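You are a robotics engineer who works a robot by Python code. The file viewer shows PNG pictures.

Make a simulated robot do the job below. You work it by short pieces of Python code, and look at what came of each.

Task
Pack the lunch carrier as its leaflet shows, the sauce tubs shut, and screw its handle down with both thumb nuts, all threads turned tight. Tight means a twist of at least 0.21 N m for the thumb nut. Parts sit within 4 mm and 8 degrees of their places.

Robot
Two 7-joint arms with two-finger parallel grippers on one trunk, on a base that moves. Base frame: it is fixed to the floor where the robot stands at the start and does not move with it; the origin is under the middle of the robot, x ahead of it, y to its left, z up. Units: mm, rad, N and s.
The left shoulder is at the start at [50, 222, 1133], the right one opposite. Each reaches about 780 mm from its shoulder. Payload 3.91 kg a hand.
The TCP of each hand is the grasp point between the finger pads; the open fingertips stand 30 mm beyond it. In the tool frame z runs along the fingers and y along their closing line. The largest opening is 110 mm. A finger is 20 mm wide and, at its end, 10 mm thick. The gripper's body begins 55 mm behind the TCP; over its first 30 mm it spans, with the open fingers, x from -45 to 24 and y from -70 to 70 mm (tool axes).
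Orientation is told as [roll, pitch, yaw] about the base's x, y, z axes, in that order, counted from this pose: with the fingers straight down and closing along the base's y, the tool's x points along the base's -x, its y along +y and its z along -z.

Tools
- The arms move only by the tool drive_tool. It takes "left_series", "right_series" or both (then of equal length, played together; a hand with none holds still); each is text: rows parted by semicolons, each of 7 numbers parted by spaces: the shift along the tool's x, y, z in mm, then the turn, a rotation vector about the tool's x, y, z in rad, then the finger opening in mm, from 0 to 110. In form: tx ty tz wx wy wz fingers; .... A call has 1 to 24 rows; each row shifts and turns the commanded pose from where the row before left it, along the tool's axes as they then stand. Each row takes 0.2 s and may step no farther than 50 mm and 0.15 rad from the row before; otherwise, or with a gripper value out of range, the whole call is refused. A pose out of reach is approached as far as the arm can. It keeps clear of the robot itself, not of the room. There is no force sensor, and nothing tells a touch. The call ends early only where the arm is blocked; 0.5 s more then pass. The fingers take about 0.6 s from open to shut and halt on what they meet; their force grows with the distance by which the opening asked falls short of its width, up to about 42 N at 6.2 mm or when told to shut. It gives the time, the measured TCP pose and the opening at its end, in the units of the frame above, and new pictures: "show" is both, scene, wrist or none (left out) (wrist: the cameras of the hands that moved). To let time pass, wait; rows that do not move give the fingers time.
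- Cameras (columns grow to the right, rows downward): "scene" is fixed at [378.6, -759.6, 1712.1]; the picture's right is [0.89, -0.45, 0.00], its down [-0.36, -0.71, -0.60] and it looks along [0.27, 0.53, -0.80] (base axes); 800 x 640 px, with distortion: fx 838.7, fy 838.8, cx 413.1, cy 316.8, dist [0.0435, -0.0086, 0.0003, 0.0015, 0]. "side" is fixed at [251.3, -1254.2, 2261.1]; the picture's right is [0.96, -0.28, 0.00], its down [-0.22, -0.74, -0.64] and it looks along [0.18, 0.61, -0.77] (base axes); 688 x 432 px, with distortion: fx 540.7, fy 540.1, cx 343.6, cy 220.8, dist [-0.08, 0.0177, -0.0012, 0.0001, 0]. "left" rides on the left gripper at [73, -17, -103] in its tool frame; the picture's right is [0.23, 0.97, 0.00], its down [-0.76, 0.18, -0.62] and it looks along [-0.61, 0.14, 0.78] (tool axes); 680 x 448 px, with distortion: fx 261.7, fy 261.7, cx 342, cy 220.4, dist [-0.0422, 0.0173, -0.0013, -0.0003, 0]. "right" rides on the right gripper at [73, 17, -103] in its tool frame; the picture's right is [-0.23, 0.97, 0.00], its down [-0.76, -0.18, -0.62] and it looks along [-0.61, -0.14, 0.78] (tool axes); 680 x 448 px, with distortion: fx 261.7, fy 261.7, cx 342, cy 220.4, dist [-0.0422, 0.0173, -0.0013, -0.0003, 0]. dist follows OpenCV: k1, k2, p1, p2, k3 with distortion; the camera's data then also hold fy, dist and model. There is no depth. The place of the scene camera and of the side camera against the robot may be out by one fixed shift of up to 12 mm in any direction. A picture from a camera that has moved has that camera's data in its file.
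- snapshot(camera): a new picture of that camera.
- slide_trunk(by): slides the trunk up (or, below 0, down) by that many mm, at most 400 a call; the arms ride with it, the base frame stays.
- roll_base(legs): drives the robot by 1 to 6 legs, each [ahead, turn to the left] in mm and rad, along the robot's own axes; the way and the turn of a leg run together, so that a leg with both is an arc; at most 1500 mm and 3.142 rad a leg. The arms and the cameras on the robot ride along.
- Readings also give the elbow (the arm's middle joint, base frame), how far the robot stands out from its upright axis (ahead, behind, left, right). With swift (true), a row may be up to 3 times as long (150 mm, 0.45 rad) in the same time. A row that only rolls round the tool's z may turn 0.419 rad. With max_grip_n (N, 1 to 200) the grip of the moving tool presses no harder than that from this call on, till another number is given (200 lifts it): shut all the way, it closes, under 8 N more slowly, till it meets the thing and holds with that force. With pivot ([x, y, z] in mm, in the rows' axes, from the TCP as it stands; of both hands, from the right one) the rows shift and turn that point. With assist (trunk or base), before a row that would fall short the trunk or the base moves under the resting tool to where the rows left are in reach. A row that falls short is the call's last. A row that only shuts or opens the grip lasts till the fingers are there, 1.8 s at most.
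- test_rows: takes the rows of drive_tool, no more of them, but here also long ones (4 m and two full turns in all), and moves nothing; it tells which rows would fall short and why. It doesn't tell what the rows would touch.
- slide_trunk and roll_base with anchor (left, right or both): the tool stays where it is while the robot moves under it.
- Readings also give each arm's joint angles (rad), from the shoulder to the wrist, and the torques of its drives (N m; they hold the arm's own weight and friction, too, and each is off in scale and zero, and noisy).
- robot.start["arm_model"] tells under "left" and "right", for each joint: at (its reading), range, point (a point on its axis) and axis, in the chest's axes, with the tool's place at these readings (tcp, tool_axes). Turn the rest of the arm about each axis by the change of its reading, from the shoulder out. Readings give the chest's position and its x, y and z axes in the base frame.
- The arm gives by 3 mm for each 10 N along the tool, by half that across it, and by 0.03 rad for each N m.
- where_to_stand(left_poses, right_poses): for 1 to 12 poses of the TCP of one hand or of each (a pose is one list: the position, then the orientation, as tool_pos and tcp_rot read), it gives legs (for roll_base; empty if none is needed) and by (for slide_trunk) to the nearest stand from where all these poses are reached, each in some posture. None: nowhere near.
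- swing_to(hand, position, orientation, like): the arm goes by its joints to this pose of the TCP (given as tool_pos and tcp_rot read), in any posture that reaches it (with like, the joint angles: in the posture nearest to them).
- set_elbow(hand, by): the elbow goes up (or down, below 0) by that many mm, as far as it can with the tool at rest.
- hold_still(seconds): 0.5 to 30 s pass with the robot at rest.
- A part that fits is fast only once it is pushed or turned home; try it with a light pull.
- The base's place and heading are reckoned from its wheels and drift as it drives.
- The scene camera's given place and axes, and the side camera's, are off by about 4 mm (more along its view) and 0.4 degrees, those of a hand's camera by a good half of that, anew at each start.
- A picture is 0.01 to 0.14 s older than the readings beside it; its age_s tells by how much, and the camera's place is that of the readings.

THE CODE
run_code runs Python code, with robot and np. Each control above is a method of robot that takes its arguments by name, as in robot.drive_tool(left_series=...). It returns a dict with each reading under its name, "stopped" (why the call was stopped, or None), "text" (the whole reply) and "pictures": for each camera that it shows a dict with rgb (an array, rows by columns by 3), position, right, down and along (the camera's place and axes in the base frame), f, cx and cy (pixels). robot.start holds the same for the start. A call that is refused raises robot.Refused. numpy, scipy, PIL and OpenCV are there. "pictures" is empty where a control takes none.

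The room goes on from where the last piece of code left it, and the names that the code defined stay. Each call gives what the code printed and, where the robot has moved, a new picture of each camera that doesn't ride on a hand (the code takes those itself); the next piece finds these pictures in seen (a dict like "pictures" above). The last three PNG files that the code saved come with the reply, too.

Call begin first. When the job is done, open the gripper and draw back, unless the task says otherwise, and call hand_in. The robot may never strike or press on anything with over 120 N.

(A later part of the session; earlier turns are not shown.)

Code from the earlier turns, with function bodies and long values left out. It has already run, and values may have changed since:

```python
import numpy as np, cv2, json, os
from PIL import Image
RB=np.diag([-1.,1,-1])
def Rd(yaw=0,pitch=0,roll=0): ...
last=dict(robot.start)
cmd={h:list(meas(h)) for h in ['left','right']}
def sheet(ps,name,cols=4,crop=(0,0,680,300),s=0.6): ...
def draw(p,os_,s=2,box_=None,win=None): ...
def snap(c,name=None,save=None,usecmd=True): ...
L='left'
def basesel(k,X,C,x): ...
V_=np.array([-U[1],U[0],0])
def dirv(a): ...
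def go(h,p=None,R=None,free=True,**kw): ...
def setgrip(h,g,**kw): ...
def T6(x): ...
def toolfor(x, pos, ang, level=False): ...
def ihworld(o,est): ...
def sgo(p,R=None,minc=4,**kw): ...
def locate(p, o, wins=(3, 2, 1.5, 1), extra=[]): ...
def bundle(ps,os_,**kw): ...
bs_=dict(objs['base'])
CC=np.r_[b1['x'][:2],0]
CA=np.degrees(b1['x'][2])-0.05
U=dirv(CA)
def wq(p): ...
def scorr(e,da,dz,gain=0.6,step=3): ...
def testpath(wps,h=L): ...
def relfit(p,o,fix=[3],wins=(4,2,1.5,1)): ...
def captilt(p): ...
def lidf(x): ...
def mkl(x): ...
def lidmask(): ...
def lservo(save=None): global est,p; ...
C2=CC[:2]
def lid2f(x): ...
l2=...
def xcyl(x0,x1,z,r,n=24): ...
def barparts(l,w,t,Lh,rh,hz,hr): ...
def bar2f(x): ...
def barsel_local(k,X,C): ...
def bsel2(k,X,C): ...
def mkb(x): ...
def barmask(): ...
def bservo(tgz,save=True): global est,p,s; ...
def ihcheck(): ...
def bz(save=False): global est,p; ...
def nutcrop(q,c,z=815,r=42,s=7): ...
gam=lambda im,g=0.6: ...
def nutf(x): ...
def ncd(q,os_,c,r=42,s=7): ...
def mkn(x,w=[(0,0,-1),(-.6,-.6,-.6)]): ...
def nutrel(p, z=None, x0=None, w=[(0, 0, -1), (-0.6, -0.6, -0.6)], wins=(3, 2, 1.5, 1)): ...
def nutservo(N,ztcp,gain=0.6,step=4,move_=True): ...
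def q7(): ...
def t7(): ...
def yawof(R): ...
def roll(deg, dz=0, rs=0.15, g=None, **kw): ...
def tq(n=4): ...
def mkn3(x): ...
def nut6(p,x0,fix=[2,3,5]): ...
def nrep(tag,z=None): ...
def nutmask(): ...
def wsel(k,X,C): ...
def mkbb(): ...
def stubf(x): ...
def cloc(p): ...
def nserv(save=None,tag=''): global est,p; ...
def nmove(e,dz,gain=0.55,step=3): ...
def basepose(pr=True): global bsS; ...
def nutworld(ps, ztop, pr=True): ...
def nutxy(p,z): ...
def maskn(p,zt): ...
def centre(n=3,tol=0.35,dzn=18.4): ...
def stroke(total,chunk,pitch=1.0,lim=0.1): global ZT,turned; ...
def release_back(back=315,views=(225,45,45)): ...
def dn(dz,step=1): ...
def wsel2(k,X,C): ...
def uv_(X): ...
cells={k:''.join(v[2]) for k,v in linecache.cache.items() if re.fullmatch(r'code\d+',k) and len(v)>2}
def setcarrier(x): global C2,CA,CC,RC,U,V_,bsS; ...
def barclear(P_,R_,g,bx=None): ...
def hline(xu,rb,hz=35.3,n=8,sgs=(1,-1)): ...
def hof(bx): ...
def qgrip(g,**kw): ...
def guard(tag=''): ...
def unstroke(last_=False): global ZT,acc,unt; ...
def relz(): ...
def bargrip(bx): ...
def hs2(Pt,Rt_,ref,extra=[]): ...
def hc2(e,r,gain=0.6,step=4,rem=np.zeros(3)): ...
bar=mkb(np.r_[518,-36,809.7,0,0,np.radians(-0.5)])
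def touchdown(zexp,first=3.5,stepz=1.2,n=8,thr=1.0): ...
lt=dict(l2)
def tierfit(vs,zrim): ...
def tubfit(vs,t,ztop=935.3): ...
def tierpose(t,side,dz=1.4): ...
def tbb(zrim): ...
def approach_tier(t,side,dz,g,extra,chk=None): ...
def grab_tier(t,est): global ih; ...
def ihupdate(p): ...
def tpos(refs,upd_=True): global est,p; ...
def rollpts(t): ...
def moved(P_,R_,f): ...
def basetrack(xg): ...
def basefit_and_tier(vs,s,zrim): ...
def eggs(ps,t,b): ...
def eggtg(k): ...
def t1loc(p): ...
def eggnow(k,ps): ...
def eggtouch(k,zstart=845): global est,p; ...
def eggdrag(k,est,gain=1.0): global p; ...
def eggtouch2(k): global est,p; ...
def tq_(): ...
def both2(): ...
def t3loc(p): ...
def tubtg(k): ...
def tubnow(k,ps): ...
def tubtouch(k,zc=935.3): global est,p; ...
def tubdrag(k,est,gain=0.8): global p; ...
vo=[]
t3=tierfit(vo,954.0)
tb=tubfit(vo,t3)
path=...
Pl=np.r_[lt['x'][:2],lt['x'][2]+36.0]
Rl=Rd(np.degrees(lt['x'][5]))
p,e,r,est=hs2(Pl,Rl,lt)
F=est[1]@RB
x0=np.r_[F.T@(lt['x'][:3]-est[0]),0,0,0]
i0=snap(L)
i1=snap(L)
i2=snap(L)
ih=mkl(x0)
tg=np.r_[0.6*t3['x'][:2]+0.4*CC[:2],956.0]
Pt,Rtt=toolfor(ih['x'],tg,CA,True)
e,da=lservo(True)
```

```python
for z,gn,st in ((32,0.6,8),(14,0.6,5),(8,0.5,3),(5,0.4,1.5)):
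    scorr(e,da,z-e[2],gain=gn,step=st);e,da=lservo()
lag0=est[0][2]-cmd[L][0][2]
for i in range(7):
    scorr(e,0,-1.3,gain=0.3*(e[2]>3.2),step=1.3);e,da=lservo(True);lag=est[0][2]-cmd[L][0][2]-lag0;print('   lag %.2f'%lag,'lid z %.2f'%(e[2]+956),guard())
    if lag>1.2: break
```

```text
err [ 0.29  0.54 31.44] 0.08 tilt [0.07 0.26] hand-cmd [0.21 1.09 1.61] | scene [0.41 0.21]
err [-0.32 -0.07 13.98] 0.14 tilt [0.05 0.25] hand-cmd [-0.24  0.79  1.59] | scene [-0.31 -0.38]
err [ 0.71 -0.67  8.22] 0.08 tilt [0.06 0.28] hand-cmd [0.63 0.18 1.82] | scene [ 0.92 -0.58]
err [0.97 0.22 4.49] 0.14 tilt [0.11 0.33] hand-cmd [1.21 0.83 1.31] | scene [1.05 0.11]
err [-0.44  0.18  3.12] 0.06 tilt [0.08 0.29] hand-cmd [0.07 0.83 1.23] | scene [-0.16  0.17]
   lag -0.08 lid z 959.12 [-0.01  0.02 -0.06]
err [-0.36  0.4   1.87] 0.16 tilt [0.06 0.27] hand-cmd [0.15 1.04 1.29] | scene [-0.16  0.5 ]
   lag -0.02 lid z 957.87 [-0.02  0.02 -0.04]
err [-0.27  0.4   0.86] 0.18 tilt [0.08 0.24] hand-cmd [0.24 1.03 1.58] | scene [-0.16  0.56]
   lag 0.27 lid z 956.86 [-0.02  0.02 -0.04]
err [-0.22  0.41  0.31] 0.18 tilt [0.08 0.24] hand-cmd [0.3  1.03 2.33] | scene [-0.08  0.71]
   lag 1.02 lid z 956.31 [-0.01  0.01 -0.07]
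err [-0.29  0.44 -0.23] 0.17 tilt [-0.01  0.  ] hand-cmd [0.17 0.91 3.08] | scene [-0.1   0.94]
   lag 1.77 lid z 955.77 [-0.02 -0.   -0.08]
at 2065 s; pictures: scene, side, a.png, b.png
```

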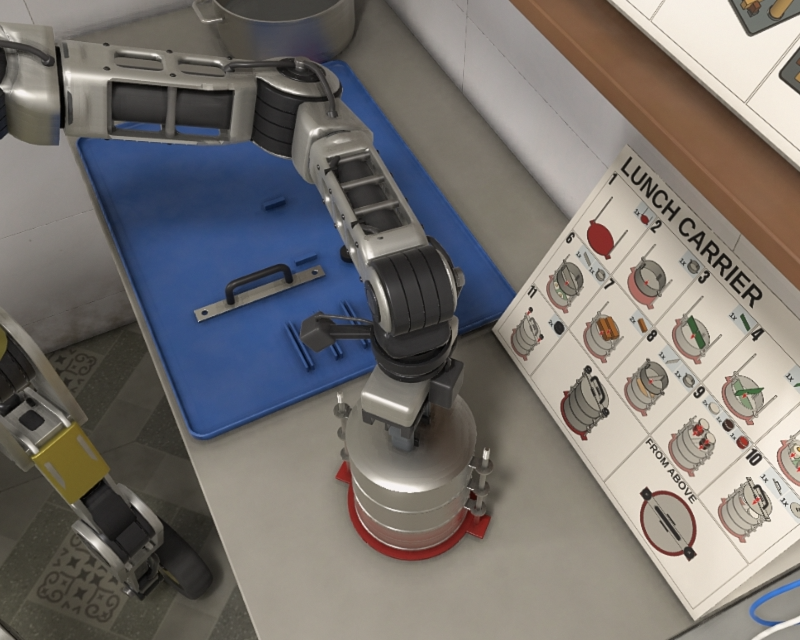

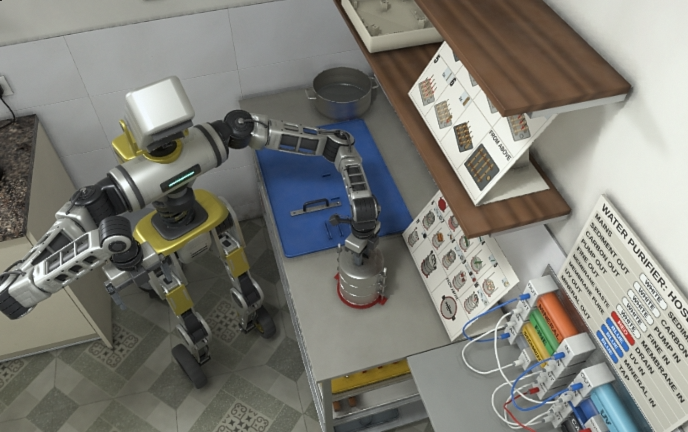

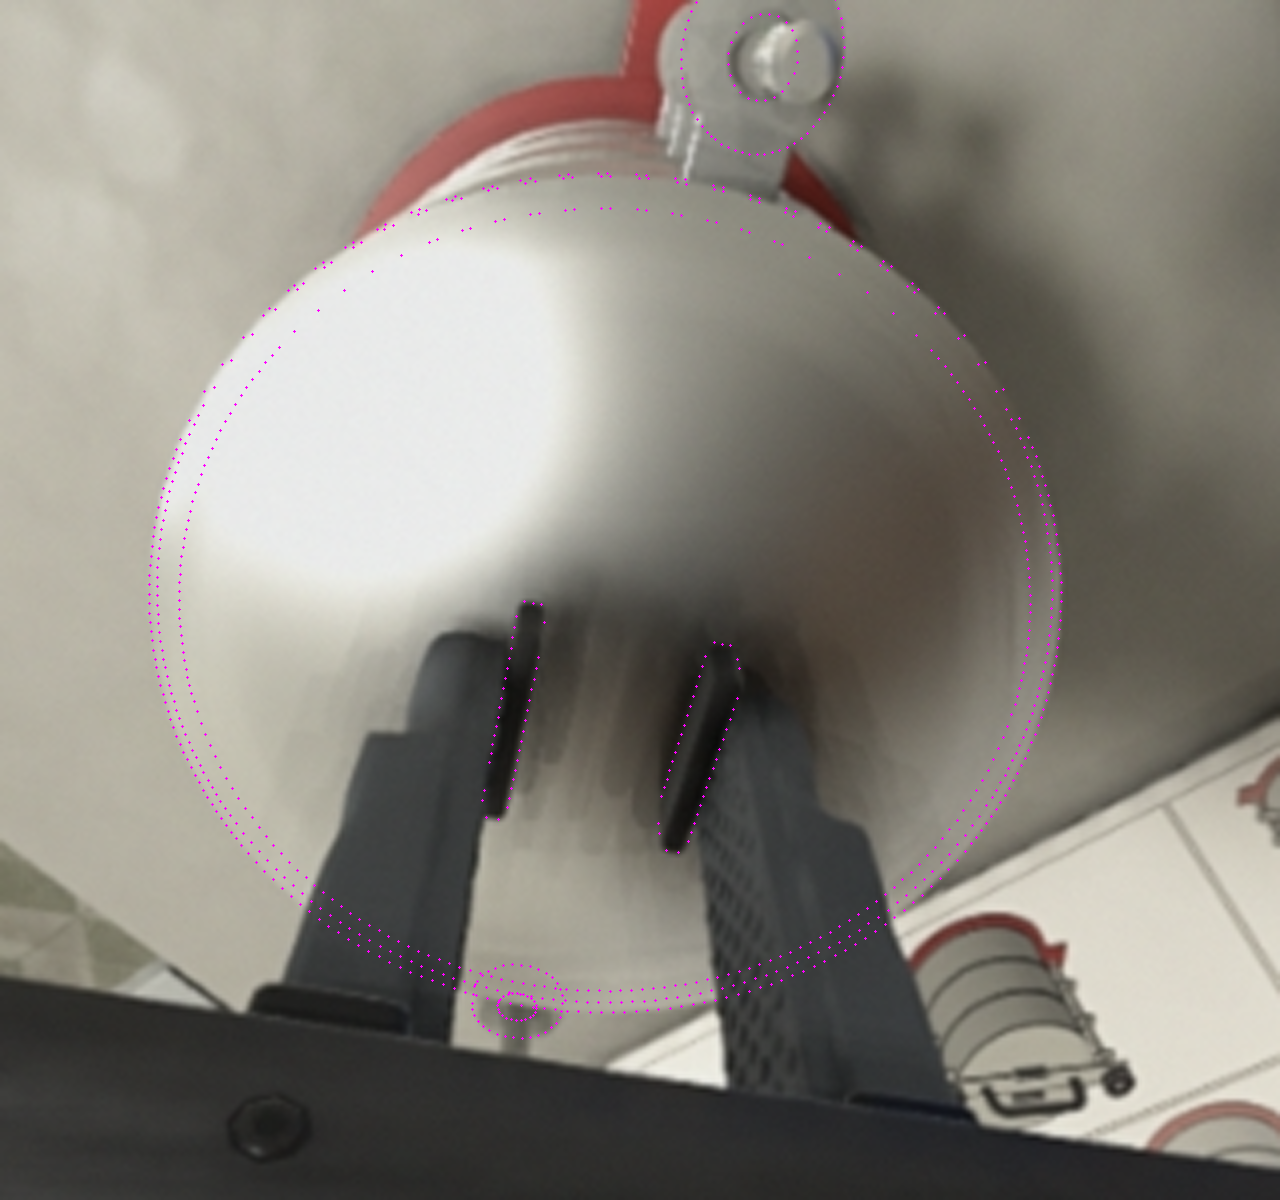

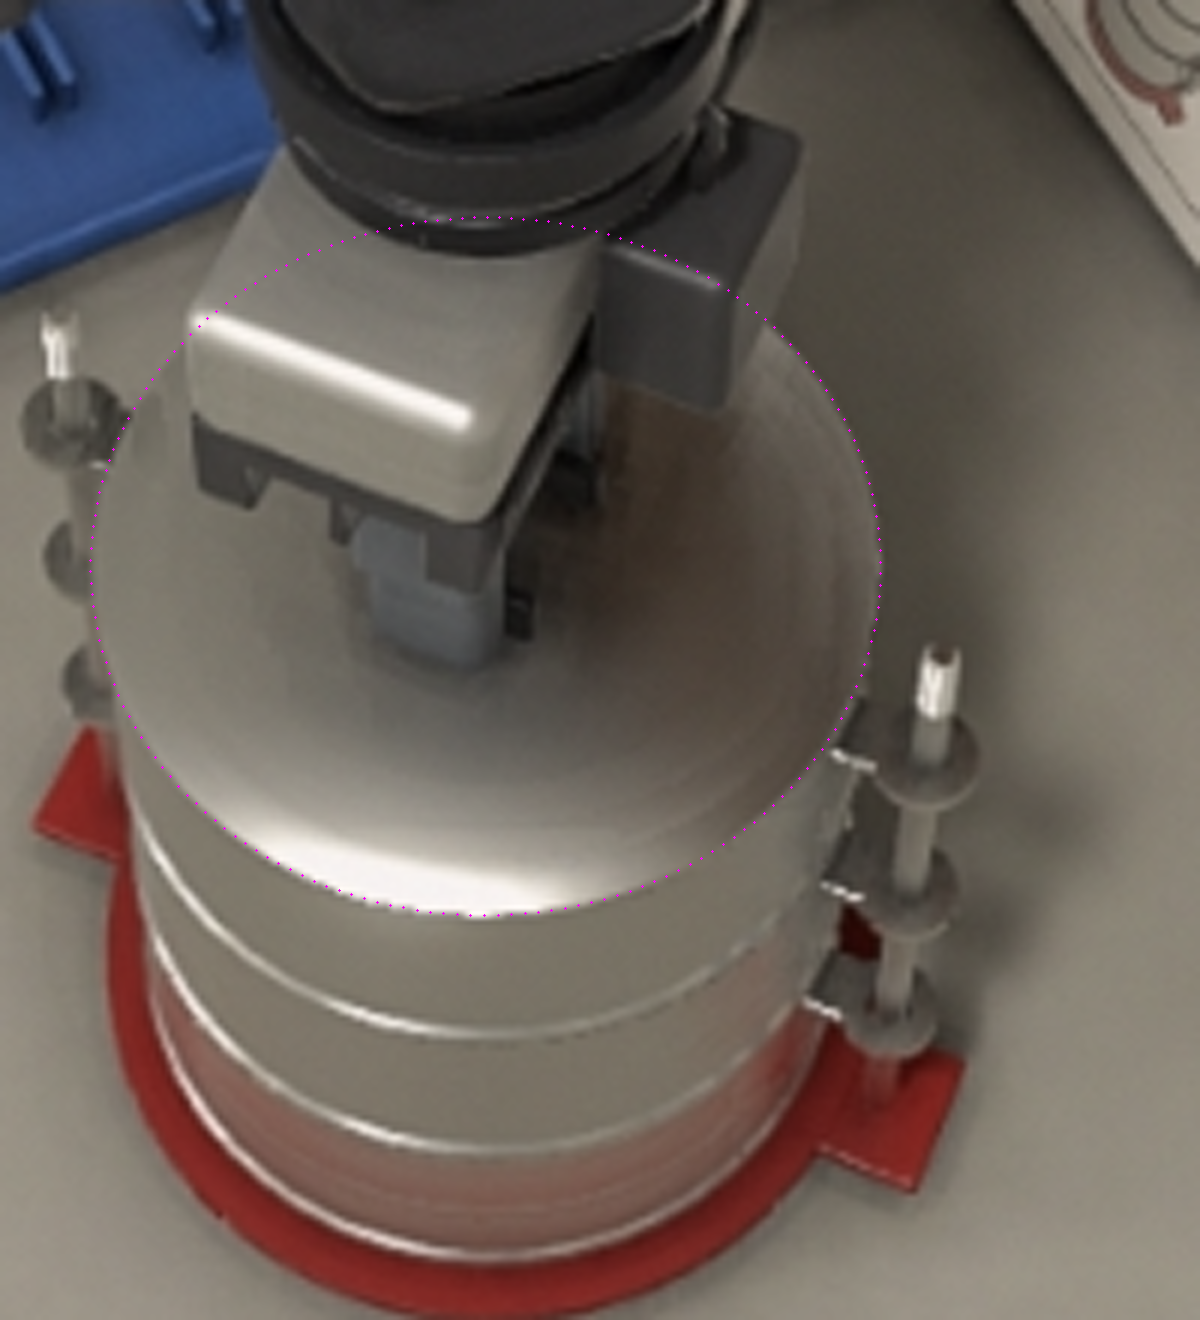

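```python
dn(-1.5,step=1)
setgrip(L,36,max_grip_n=200);setgrip(L,46)
dn(-15,step=5);dn(-38,step=10);print(guard())
ps=[snap(L)]
for yaw,off in ((CA-90,0),(CA-180,-25),(CA+60,0)):
    sgo(np.r_[C2,1045]+off*dirv(yaw),Rd(yaw,0),quiet=True) if yaw<CA+1 else (sgo(np.r_[C2,1045],Rd(CA-60),quiet=True),sgo(np.r_[C2,1045],Rd(yaw),quiet=True))
    ps.append(snap(L))
l2['x'][:6]=[tg[0],tg[1],956.5,0,0,np.radians(CA)];l2['fix']=list(range(6,12))
bb=dict(bs_);bb['sel']=lambda k,X,C,x:(k>1)&(X[:,2]>958)|((k<2)&basesel(k,X,C,x)&((X[:,:2]-x[:2])@(C[:2]-x[:2])>3000));bb['fix']=list(range(10))
for q in ps: q['sp']=1.0;q['sr']=0.08
bundle(ps,[l2,bb],wins=(3,2,1.5,1));print((l2['x'][:3]-CC)@U,(l2['x'][:3]-CC)@V_,l2['x'][2],np.degrees(l2['x'][3:5]),np.degrees(l2['x'][5])-CA,[q['d'][:3] for q in ps])
sheet([draw(q,[l2,bb],s=3,box_=(190,0,510,280)) for q in ps],'a.png',cols=2,s=1)
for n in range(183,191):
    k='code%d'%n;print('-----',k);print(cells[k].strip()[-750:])
```

```text
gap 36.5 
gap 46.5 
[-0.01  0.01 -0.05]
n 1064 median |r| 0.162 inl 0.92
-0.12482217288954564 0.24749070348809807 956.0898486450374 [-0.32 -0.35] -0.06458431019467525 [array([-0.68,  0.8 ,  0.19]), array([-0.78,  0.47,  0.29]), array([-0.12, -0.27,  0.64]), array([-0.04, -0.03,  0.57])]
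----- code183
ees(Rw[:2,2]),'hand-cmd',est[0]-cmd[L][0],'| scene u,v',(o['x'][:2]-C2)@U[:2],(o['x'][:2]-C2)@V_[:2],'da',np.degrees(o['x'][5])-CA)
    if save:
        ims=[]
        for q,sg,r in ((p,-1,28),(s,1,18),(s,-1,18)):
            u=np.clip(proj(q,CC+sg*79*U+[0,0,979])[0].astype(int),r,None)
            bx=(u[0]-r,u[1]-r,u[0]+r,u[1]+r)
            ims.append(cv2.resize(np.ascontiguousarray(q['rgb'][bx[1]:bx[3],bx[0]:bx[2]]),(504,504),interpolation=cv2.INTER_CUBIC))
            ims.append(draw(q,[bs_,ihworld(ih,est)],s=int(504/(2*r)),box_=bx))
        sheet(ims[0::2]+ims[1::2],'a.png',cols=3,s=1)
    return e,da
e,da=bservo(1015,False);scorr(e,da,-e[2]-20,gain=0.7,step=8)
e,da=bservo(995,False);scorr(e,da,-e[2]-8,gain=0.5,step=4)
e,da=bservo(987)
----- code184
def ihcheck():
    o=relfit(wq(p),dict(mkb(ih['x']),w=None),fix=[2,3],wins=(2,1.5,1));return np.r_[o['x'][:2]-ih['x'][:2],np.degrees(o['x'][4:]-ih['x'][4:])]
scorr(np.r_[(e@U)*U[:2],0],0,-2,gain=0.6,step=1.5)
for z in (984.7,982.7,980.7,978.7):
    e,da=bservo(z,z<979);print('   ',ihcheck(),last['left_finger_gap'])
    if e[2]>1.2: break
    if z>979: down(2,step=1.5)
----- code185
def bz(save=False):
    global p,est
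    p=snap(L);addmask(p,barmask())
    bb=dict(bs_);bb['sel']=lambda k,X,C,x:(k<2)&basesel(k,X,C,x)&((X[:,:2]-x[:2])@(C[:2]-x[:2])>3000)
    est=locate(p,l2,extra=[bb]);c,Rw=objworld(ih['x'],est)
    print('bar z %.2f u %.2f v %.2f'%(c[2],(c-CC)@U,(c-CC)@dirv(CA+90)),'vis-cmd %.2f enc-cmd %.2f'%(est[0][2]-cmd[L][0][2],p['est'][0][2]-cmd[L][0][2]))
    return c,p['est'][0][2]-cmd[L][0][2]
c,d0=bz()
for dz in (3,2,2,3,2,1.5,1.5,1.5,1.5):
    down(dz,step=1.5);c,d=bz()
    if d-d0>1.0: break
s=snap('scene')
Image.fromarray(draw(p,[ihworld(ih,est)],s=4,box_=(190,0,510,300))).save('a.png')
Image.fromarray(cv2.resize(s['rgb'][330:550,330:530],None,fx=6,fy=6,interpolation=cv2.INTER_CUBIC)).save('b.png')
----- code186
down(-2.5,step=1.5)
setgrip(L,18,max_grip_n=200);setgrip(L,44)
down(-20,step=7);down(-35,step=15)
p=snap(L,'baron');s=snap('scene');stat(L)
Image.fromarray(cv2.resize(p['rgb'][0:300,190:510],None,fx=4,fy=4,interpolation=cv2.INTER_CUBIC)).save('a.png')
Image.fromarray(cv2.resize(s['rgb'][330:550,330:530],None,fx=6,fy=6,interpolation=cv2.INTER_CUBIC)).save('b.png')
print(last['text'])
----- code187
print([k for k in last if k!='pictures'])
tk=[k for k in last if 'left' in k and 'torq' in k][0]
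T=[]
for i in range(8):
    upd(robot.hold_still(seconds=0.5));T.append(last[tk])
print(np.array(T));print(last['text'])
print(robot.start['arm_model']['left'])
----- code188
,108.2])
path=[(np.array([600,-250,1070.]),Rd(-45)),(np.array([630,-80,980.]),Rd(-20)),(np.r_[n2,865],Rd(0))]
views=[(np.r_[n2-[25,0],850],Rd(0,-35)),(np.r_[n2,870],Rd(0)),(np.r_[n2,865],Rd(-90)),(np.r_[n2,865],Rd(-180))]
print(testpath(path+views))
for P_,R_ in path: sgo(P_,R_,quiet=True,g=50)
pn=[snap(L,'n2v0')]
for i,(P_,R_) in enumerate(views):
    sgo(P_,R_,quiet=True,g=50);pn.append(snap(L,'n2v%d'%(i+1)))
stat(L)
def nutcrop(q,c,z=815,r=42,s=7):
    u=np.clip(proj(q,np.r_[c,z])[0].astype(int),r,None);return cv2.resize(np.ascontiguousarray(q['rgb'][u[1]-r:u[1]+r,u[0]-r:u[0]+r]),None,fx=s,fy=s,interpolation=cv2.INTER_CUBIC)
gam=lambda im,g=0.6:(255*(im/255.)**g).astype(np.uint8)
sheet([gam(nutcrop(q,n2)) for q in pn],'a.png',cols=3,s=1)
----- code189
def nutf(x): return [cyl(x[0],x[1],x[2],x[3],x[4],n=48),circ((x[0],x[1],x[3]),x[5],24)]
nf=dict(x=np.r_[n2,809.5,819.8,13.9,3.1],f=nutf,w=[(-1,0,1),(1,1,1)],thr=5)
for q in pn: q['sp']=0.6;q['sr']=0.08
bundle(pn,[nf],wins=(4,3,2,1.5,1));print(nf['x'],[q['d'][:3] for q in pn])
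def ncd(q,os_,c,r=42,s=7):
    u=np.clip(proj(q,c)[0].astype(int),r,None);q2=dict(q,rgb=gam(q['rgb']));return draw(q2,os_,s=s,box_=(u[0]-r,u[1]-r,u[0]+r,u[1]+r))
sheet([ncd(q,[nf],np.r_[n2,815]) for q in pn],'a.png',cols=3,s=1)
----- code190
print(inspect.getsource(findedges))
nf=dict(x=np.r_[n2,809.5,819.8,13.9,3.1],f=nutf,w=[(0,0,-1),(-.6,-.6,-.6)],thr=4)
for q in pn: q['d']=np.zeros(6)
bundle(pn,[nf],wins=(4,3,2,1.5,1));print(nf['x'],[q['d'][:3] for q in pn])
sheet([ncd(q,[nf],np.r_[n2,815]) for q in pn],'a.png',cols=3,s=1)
at 2083 s; pictures: scene, side, a.png
```

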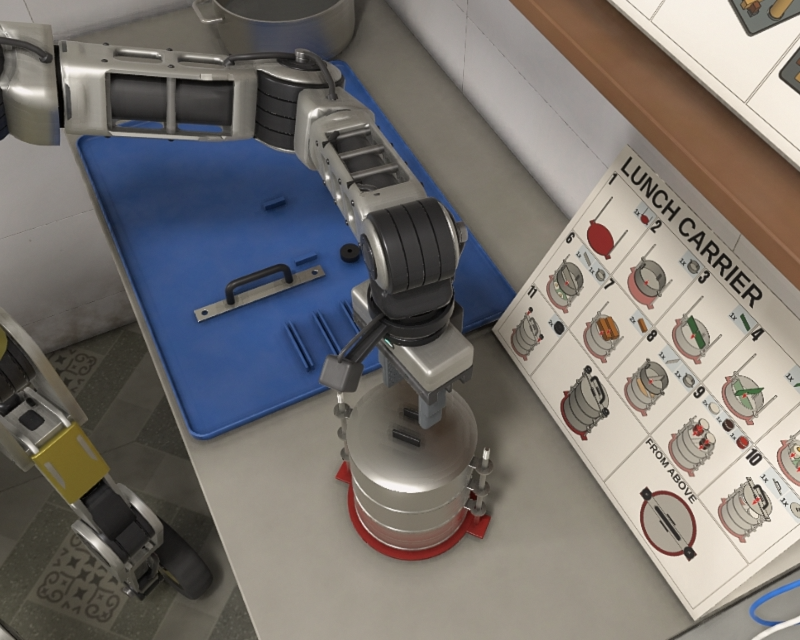

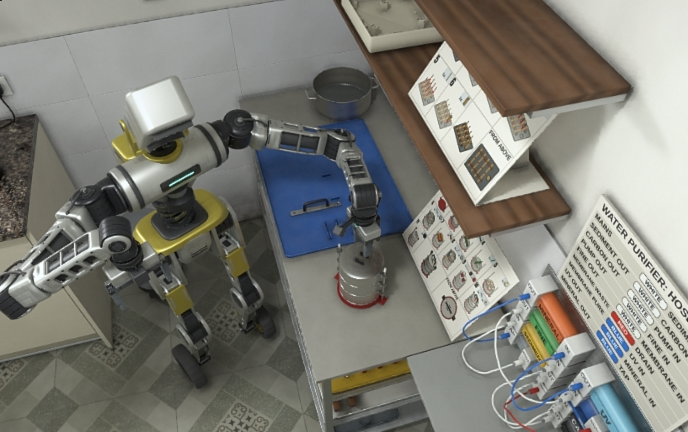

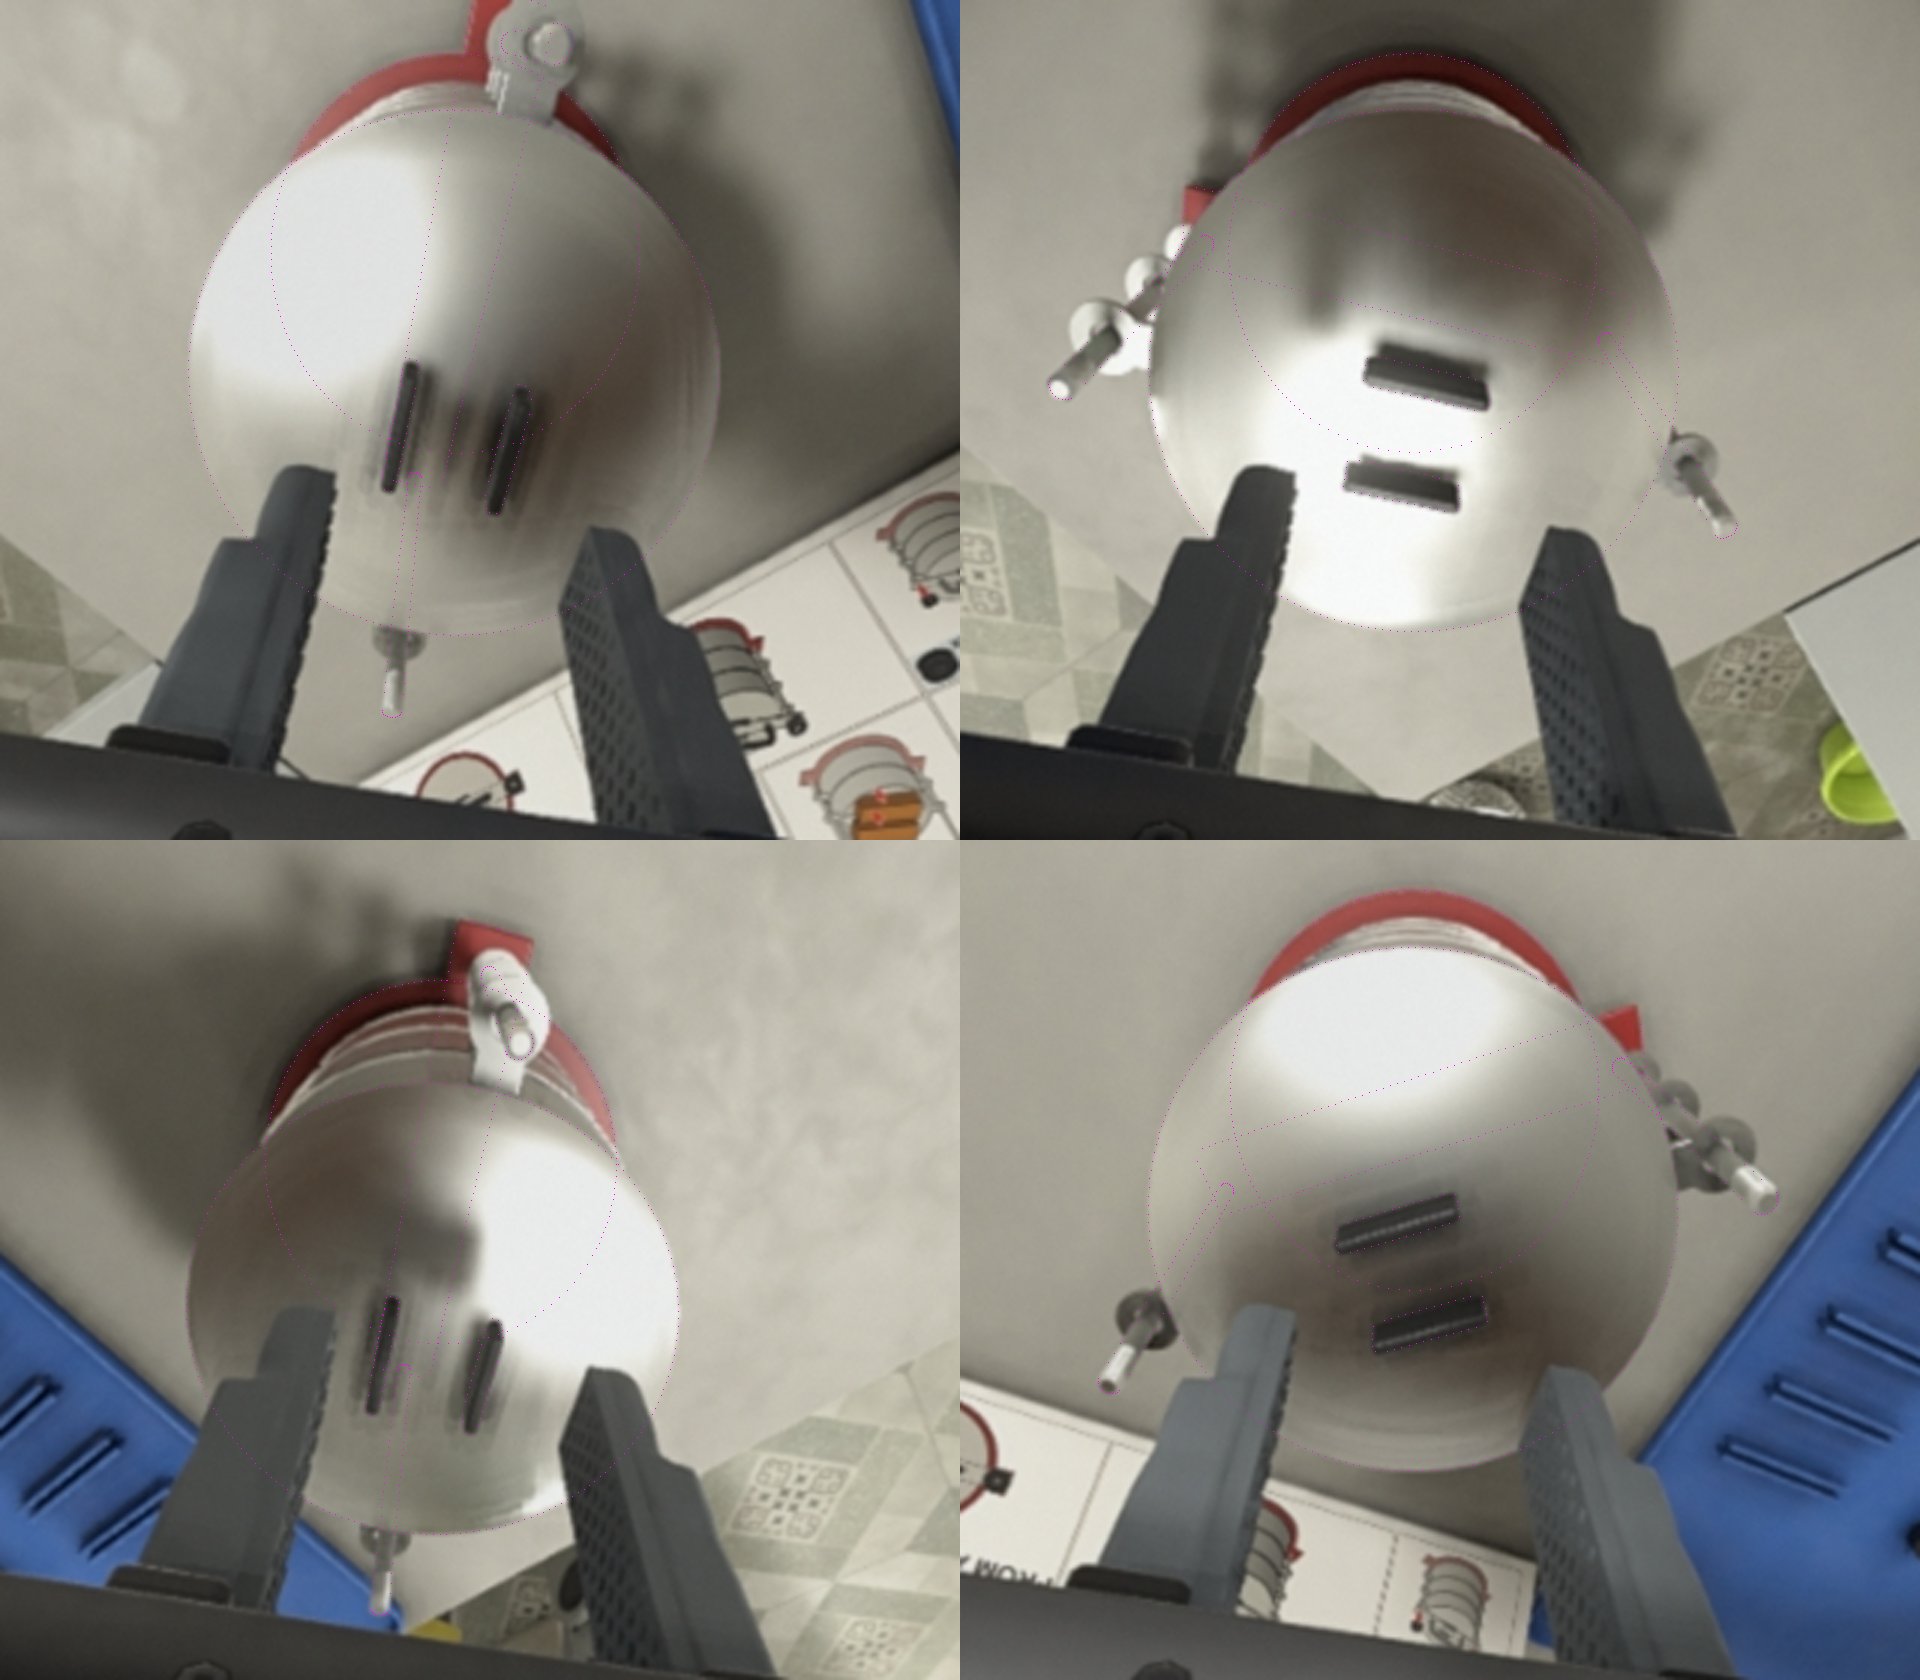

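```python
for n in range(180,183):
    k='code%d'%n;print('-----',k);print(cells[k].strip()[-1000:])
l2['x'][3:5]=0
Pb,Rb_=bargrip(bar['x']);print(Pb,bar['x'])
path=[(np.array([570,-200,1070.]),Rd(-20)),(np.array([560,-60,1000.]),Rd(0)),(Pb+[0,0,55],Rb_)]
print(testpath(path+[(Pb,Rb_)]))
for P_,R_ in path: sgo(P_,R_,quiet=True,step=30,g=44);print(np.array(last['left_joint angles']))
p=snap(L);bar['fix']=[2,3,4];bundle([p],[bar],wins=(4,3,2,1.5,1),poses=False);print(bar['x'][:3],np.degrees(bar['x'][5]))
Pb,Rb_=bargrip(bar['x'])
sgo(Pb+[0,0,30],Rb_,quiet=True,step=10,free=False)
p,e,r,est=hs2(Pb,Rb_,bar);hc2(e,r,0.7,5,rem=[0,0,10])
p,e,r,est=hs2(Pb,Rb_,bar);hc2(e,r,0.5,3)
p,e,r,est=hs2(Pb,Rb_,bar)
Image.fromarray(draw(p,[bar],s=3,box_=(220,0,540,300))).save('a.png')
```

```text
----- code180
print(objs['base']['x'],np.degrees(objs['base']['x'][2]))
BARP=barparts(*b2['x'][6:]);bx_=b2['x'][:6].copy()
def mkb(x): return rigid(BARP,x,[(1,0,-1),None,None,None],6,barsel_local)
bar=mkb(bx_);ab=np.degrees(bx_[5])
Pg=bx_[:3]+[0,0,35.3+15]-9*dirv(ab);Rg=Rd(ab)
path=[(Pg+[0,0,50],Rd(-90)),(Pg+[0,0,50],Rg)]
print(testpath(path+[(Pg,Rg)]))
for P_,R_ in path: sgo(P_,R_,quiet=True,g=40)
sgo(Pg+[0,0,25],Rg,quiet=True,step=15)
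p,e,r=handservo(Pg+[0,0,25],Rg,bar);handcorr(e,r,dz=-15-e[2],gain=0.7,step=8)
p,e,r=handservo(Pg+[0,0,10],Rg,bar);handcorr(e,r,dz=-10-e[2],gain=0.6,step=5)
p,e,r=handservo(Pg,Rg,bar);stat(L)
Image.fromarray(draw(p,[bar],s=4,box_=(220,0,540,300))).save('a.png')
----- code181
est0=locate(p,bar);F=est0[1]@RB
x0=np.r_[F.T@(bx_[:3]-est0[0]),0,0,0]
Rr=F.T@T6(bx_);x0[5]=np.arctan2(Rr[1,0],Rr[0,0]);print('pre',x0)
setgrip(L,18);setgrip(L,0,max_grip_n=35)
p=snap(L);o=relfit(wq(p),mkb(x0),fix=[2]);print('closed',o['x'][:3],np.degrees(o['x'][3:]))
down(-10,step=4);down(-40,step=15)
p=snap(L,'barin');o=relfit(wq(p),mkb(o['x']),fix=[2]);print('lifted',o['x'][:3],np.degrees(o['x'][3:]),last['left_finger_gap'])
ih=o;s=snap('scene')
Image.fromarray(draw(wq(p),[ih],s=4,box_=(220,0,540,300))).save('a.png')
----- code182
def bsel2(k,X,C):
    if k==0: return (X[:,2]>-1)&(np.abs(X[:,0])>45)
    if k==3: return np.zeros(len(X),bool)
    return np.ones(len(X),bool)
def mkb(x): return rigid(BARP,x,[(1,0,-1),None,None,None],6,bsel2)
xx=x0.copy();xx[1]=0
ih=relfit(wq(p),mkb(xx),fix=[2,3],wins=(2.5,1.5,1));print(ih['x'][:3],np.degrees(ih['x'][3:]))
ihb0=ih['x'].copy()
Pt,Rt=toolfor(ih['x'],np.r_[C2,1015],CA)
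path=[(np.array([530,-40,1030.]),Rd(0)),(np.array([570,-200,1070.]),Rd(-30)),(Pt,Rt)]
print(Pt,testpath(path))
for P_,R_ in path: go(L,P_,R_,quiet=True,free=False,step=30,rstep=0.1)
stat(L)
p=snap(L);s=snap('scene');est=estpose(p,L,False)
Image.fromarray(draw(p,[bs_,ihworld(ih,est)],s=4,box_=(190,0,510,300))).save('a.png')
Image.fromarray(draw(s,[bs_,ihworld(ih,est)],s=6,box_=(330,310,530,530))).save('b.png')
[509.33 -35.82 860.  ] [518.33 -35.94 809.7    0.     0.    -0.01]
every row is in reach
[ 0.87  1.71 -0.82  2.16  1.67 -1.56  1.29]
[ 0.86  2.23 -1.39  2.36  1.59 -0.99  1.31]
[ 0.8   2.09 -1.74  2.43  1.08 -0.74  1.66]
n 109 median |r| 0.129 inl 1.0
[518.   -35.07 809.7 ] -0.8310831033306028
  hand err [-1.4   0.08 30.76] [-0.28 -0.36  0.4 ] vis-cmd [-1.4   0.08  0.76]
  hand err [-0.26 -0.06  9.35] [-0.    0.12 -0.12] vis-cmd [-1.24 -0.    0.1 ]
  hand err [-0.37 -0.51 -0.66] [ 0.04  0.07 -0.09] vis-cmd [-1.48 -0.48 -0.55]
at 2091 s; pictures: scene, side, a.png
```

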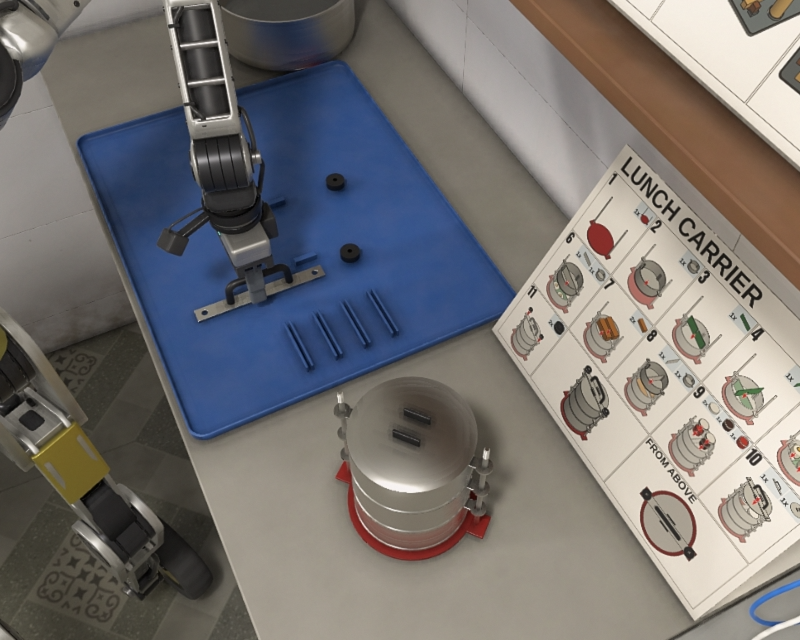

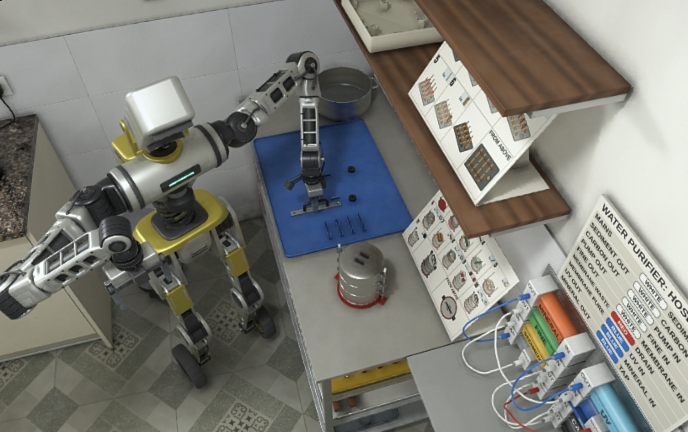

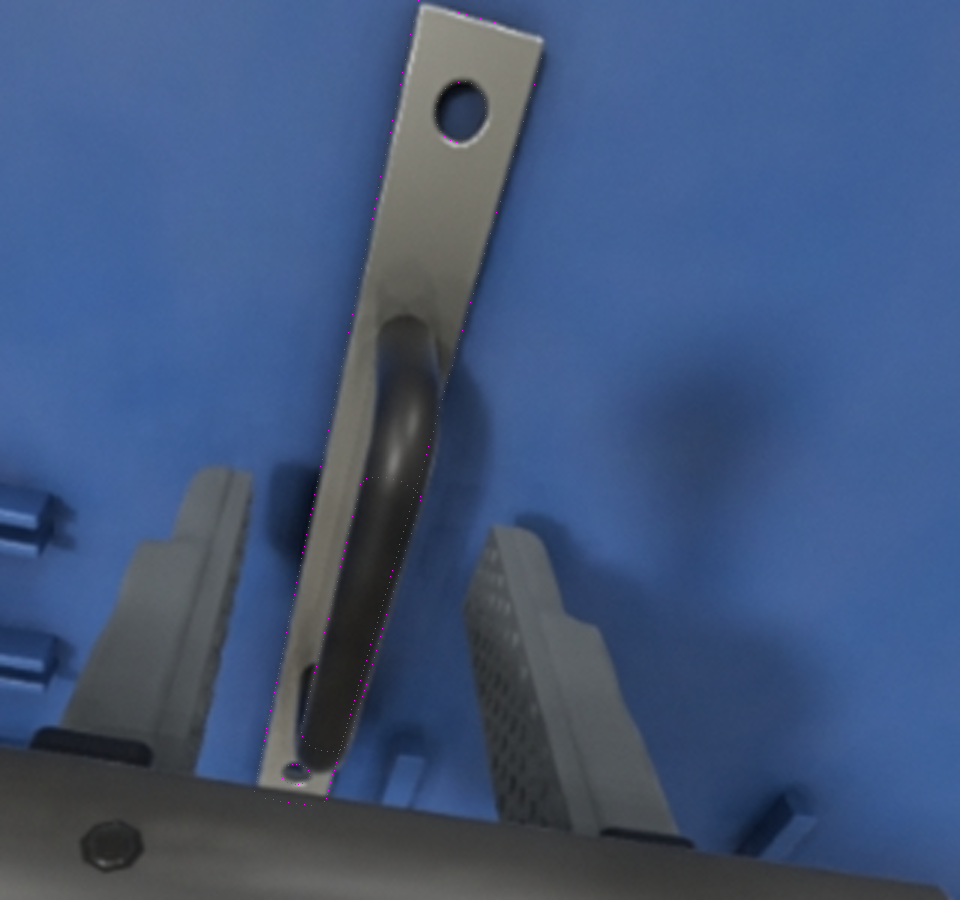

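```python
est0=locate(p,bar);F=est0[1]@RB;bx_=bar['x'].copy()
x0=np.r_[F.T@(bx_[:3]-est0[0]),0,0,0]
Rr=F.T@T6(bx_);x0[5]=np.arctan2(Rr[1,0],Rr[0,0]);print('pre',x0)
setgrip(L,18);setgrip(L,0,max_grip_n=35)
dn(-10,step=4);dn(-45,step=12)
p=snap(L);xx=x0.copy();xx[1]=0
ih=relfit(wq(p),mkb(xx),fix=[2,3],wins=(2.5,1.5,1));print(ih['x'][:3],np.degrees(ih['x'][3:]),last['left_finger_gap'])
Image.fromarray(draw(wq(p),[ih],s=3,box_=(220,0,540,300))).save('b.png')
Pt,Rt=toolfor(ih['x'],np.r_[C2,1015],CA)
path=[(np.array([560,-60,1020.]),Rd(0)),(np.array([580,-200,1070.]),Rd(-30)),(Pt,Rt)]
print(Pt,testpath(path+[(Pt-[0,0,55],Rt)]))
for P_,R_ in path: go(L,P_,R_,quiet=True,free=False,step=30,rstep=0.1);print(np.array(last['left_joint angles']))
e,da=bservo(1015,False);scorr(e,da,-e[2]-20,gain=0.7,step=8)
e,da=bservo(995,False);scorr(e,da,-e[2]-8,gain=0.5,step=4)
e,da=bservo(987)
```

```text
pre [  9.43   0.49 -49.63   0.     0.     0.  ]
gap 17.8 
gap 9.7 
[  8.99  -0.53 -49.63] [ 0.   -0.5   0.03] 9.7
[ 560.19 -386.46 1064.63] every row is in reach
[ 0.86  2.27 -1.31  2.37  1.67 -1.04  1.28]
[ 0.84  1.71 -0.8   2.13  1.67 -1.55  1.08]
[ 1.2   0.95 -0.98  1.64  1.37 -1.86  0.85]
err u,v,z [0.12 0.27 0.26] da -0.04 tilt [-0.51  0.43] hand-cmd [0.12 0.12 0.23] | scene u,v 0.43572276257740356 -0.38061328273654604 da -0.25511857911885016
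err u,v,z [-0.08  0.31 -0.02] da -0.01 tilt [-0.48  0.53] hand-cmd [0.24 0.44 0.2 ] | scene u,v 0.30206679580503404 -0.322959680881337 da -0.2419647746435345
err u,v,z [-0.    0.01  0.39] da -0.04 tilt [-0.53  0.46] hand-cmd [0.12 0.26 0.6 ] | scene u,v -0.06513804114704579 -0.48768923230198935 da -0.09666129601120588
at 2101 s; pictures: scene, side, b.png, a.png
```

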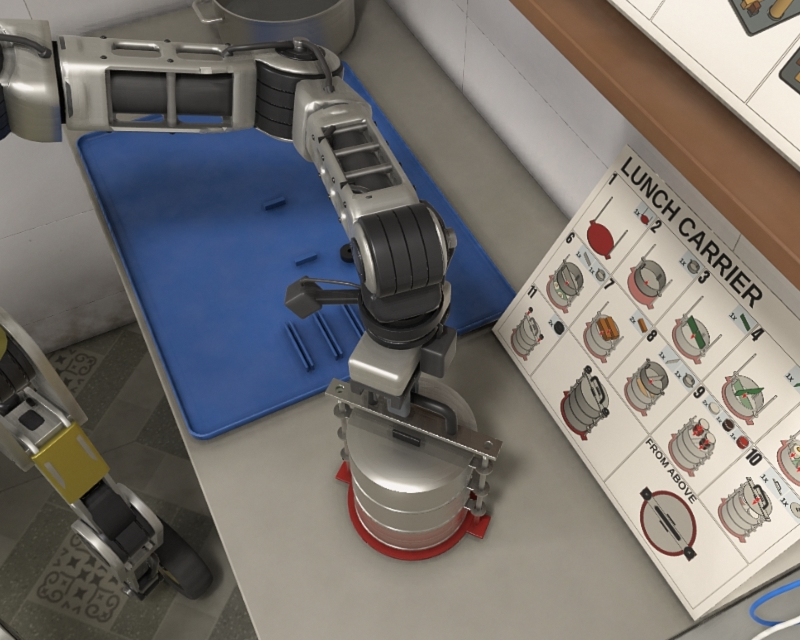

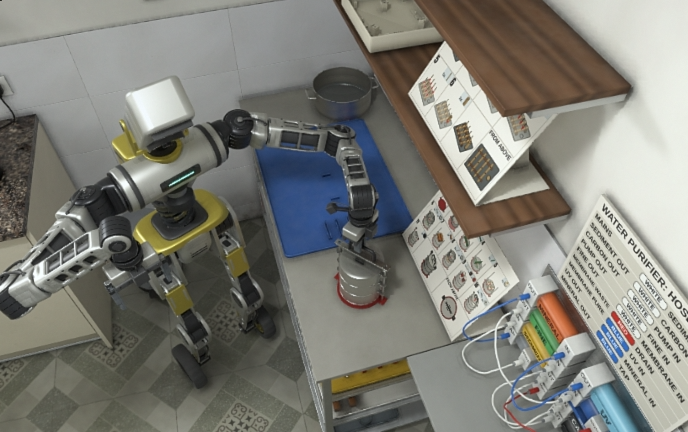

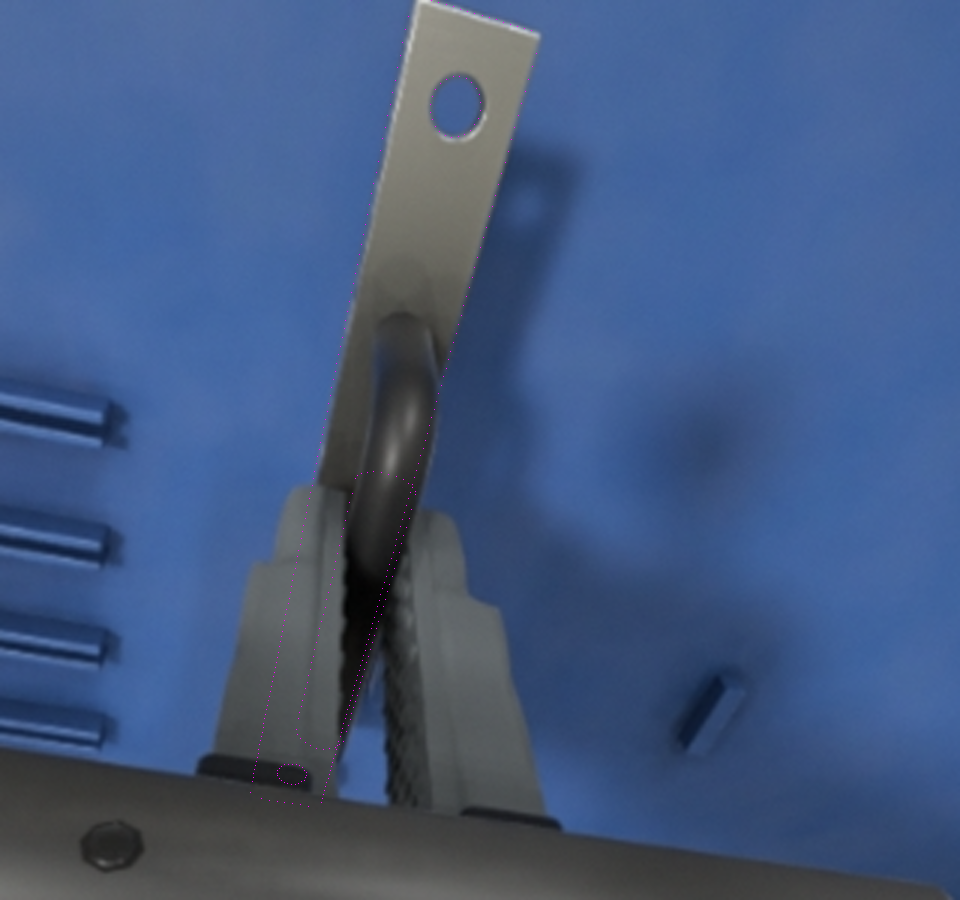

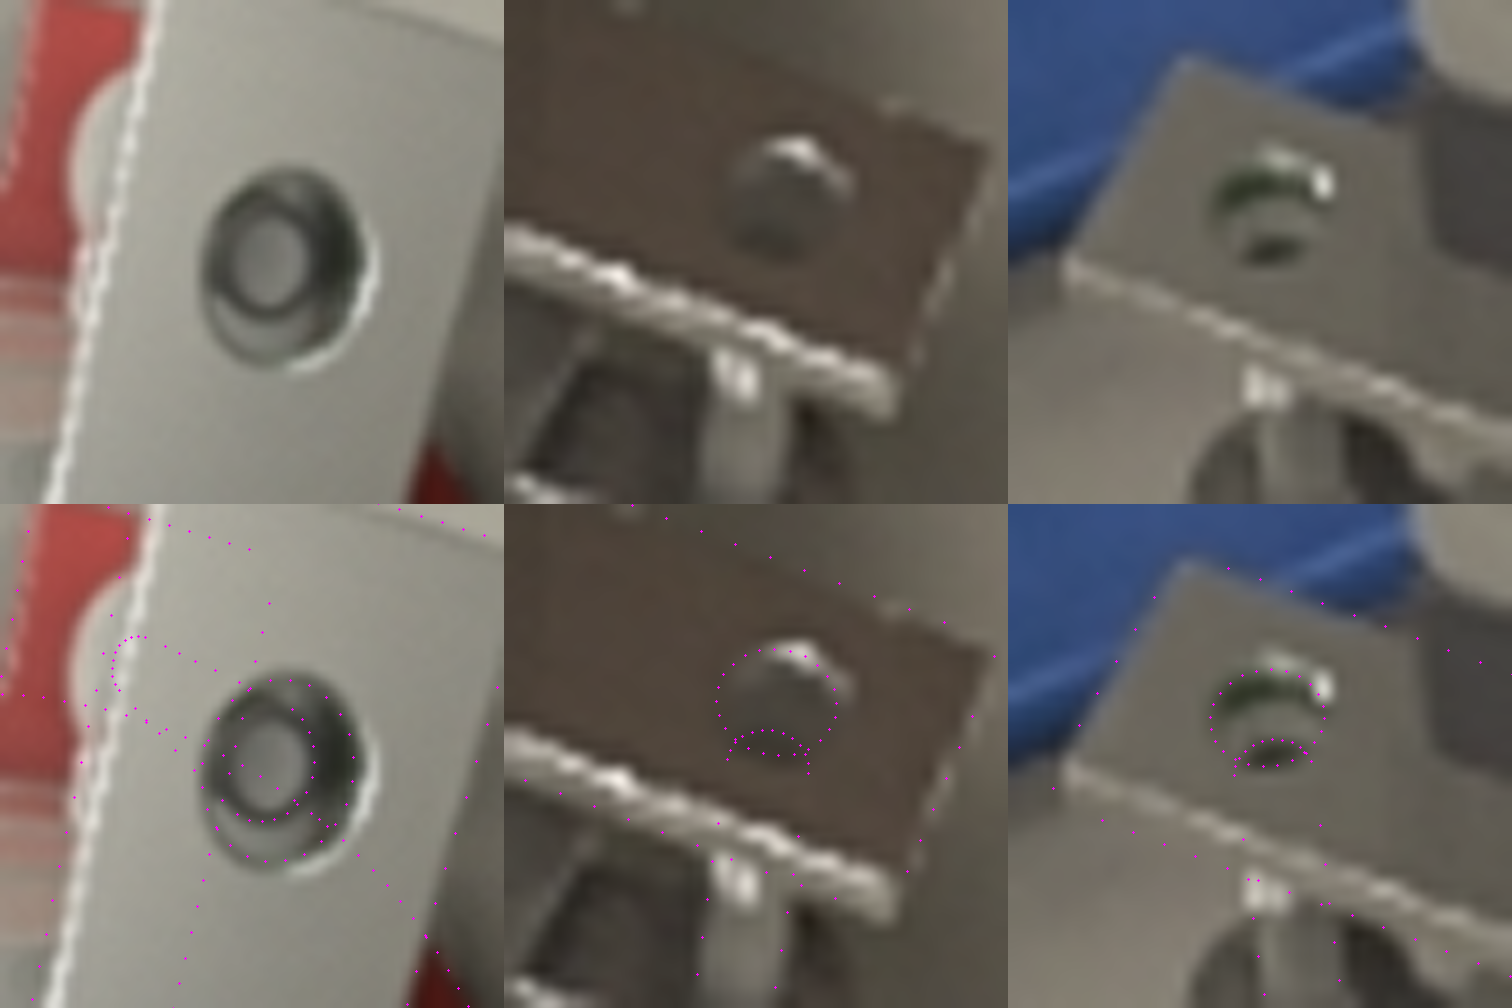

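```python
def ihcheck():
    o=relfit(wq(p),dict(mkb(ih['x']),w=None),fix=[2,3],wins=(2,1.5,1));return np.r_[o['x'][:2]-ih['x'][:2],np.degrees(o['x'][4:]-ih['x'][4:])]
c,d0=bz();ok=True
for dz in (2.2,2,2,2,3,3,2,2,1.5,1.3,1.3,1.3,1.3):
    dn(dz,step=1.3);c,d=bz();ic=ihcheck();print('    ',ic,'lag %.2f'%(d-d0))
    if d-d0>1.1 or abs(ic[2])>1.5: break
print(guard())
s=snap('scene')
Image.fromarray(draw(p,[ihworld(ih,est)],s=4,box_=(190,0,510,300))).save('a.png')
Image.fromarray(cv2.resize(s['rgb'][350:570,310:520],None,fx=6,fy=6,interpolation=cv2.INTER_CUBIC)).save('b.png')
```

```text
bar z 987.43 u -0.00 v 0.01 vis-cmd 0.64 enc-cmd 0.28
bar z 984.89 u 0.22 v 0.15 vis-cmd 0.30 enc-cmd -0.23
     [ 0.    0.03 -1.25 -0.07] lag -0.51
bar z 982.58 u 0.39 v 0.22 vis-cmd -0.02 enc-cmd -0.09
     [ 0.27 -0.12  1.47  0.23] lag -0.36
bar z 980.22 u 0.52 v 0.17 vis-cmd -0.37 enc-cmd -0.33
     [ 0.26 -0.08  1.48  0.26] lag -0.61
bar z 978.93 u 0.38 v 0.15 vis-cmd 0.33 enc-cmd 0.37
     [0.29 0.08 1.77 0.47] lag 0.09
[-0.03  0.02 -0.06]
at 2104 s; pictures: scene, side, a.png, b.png
```

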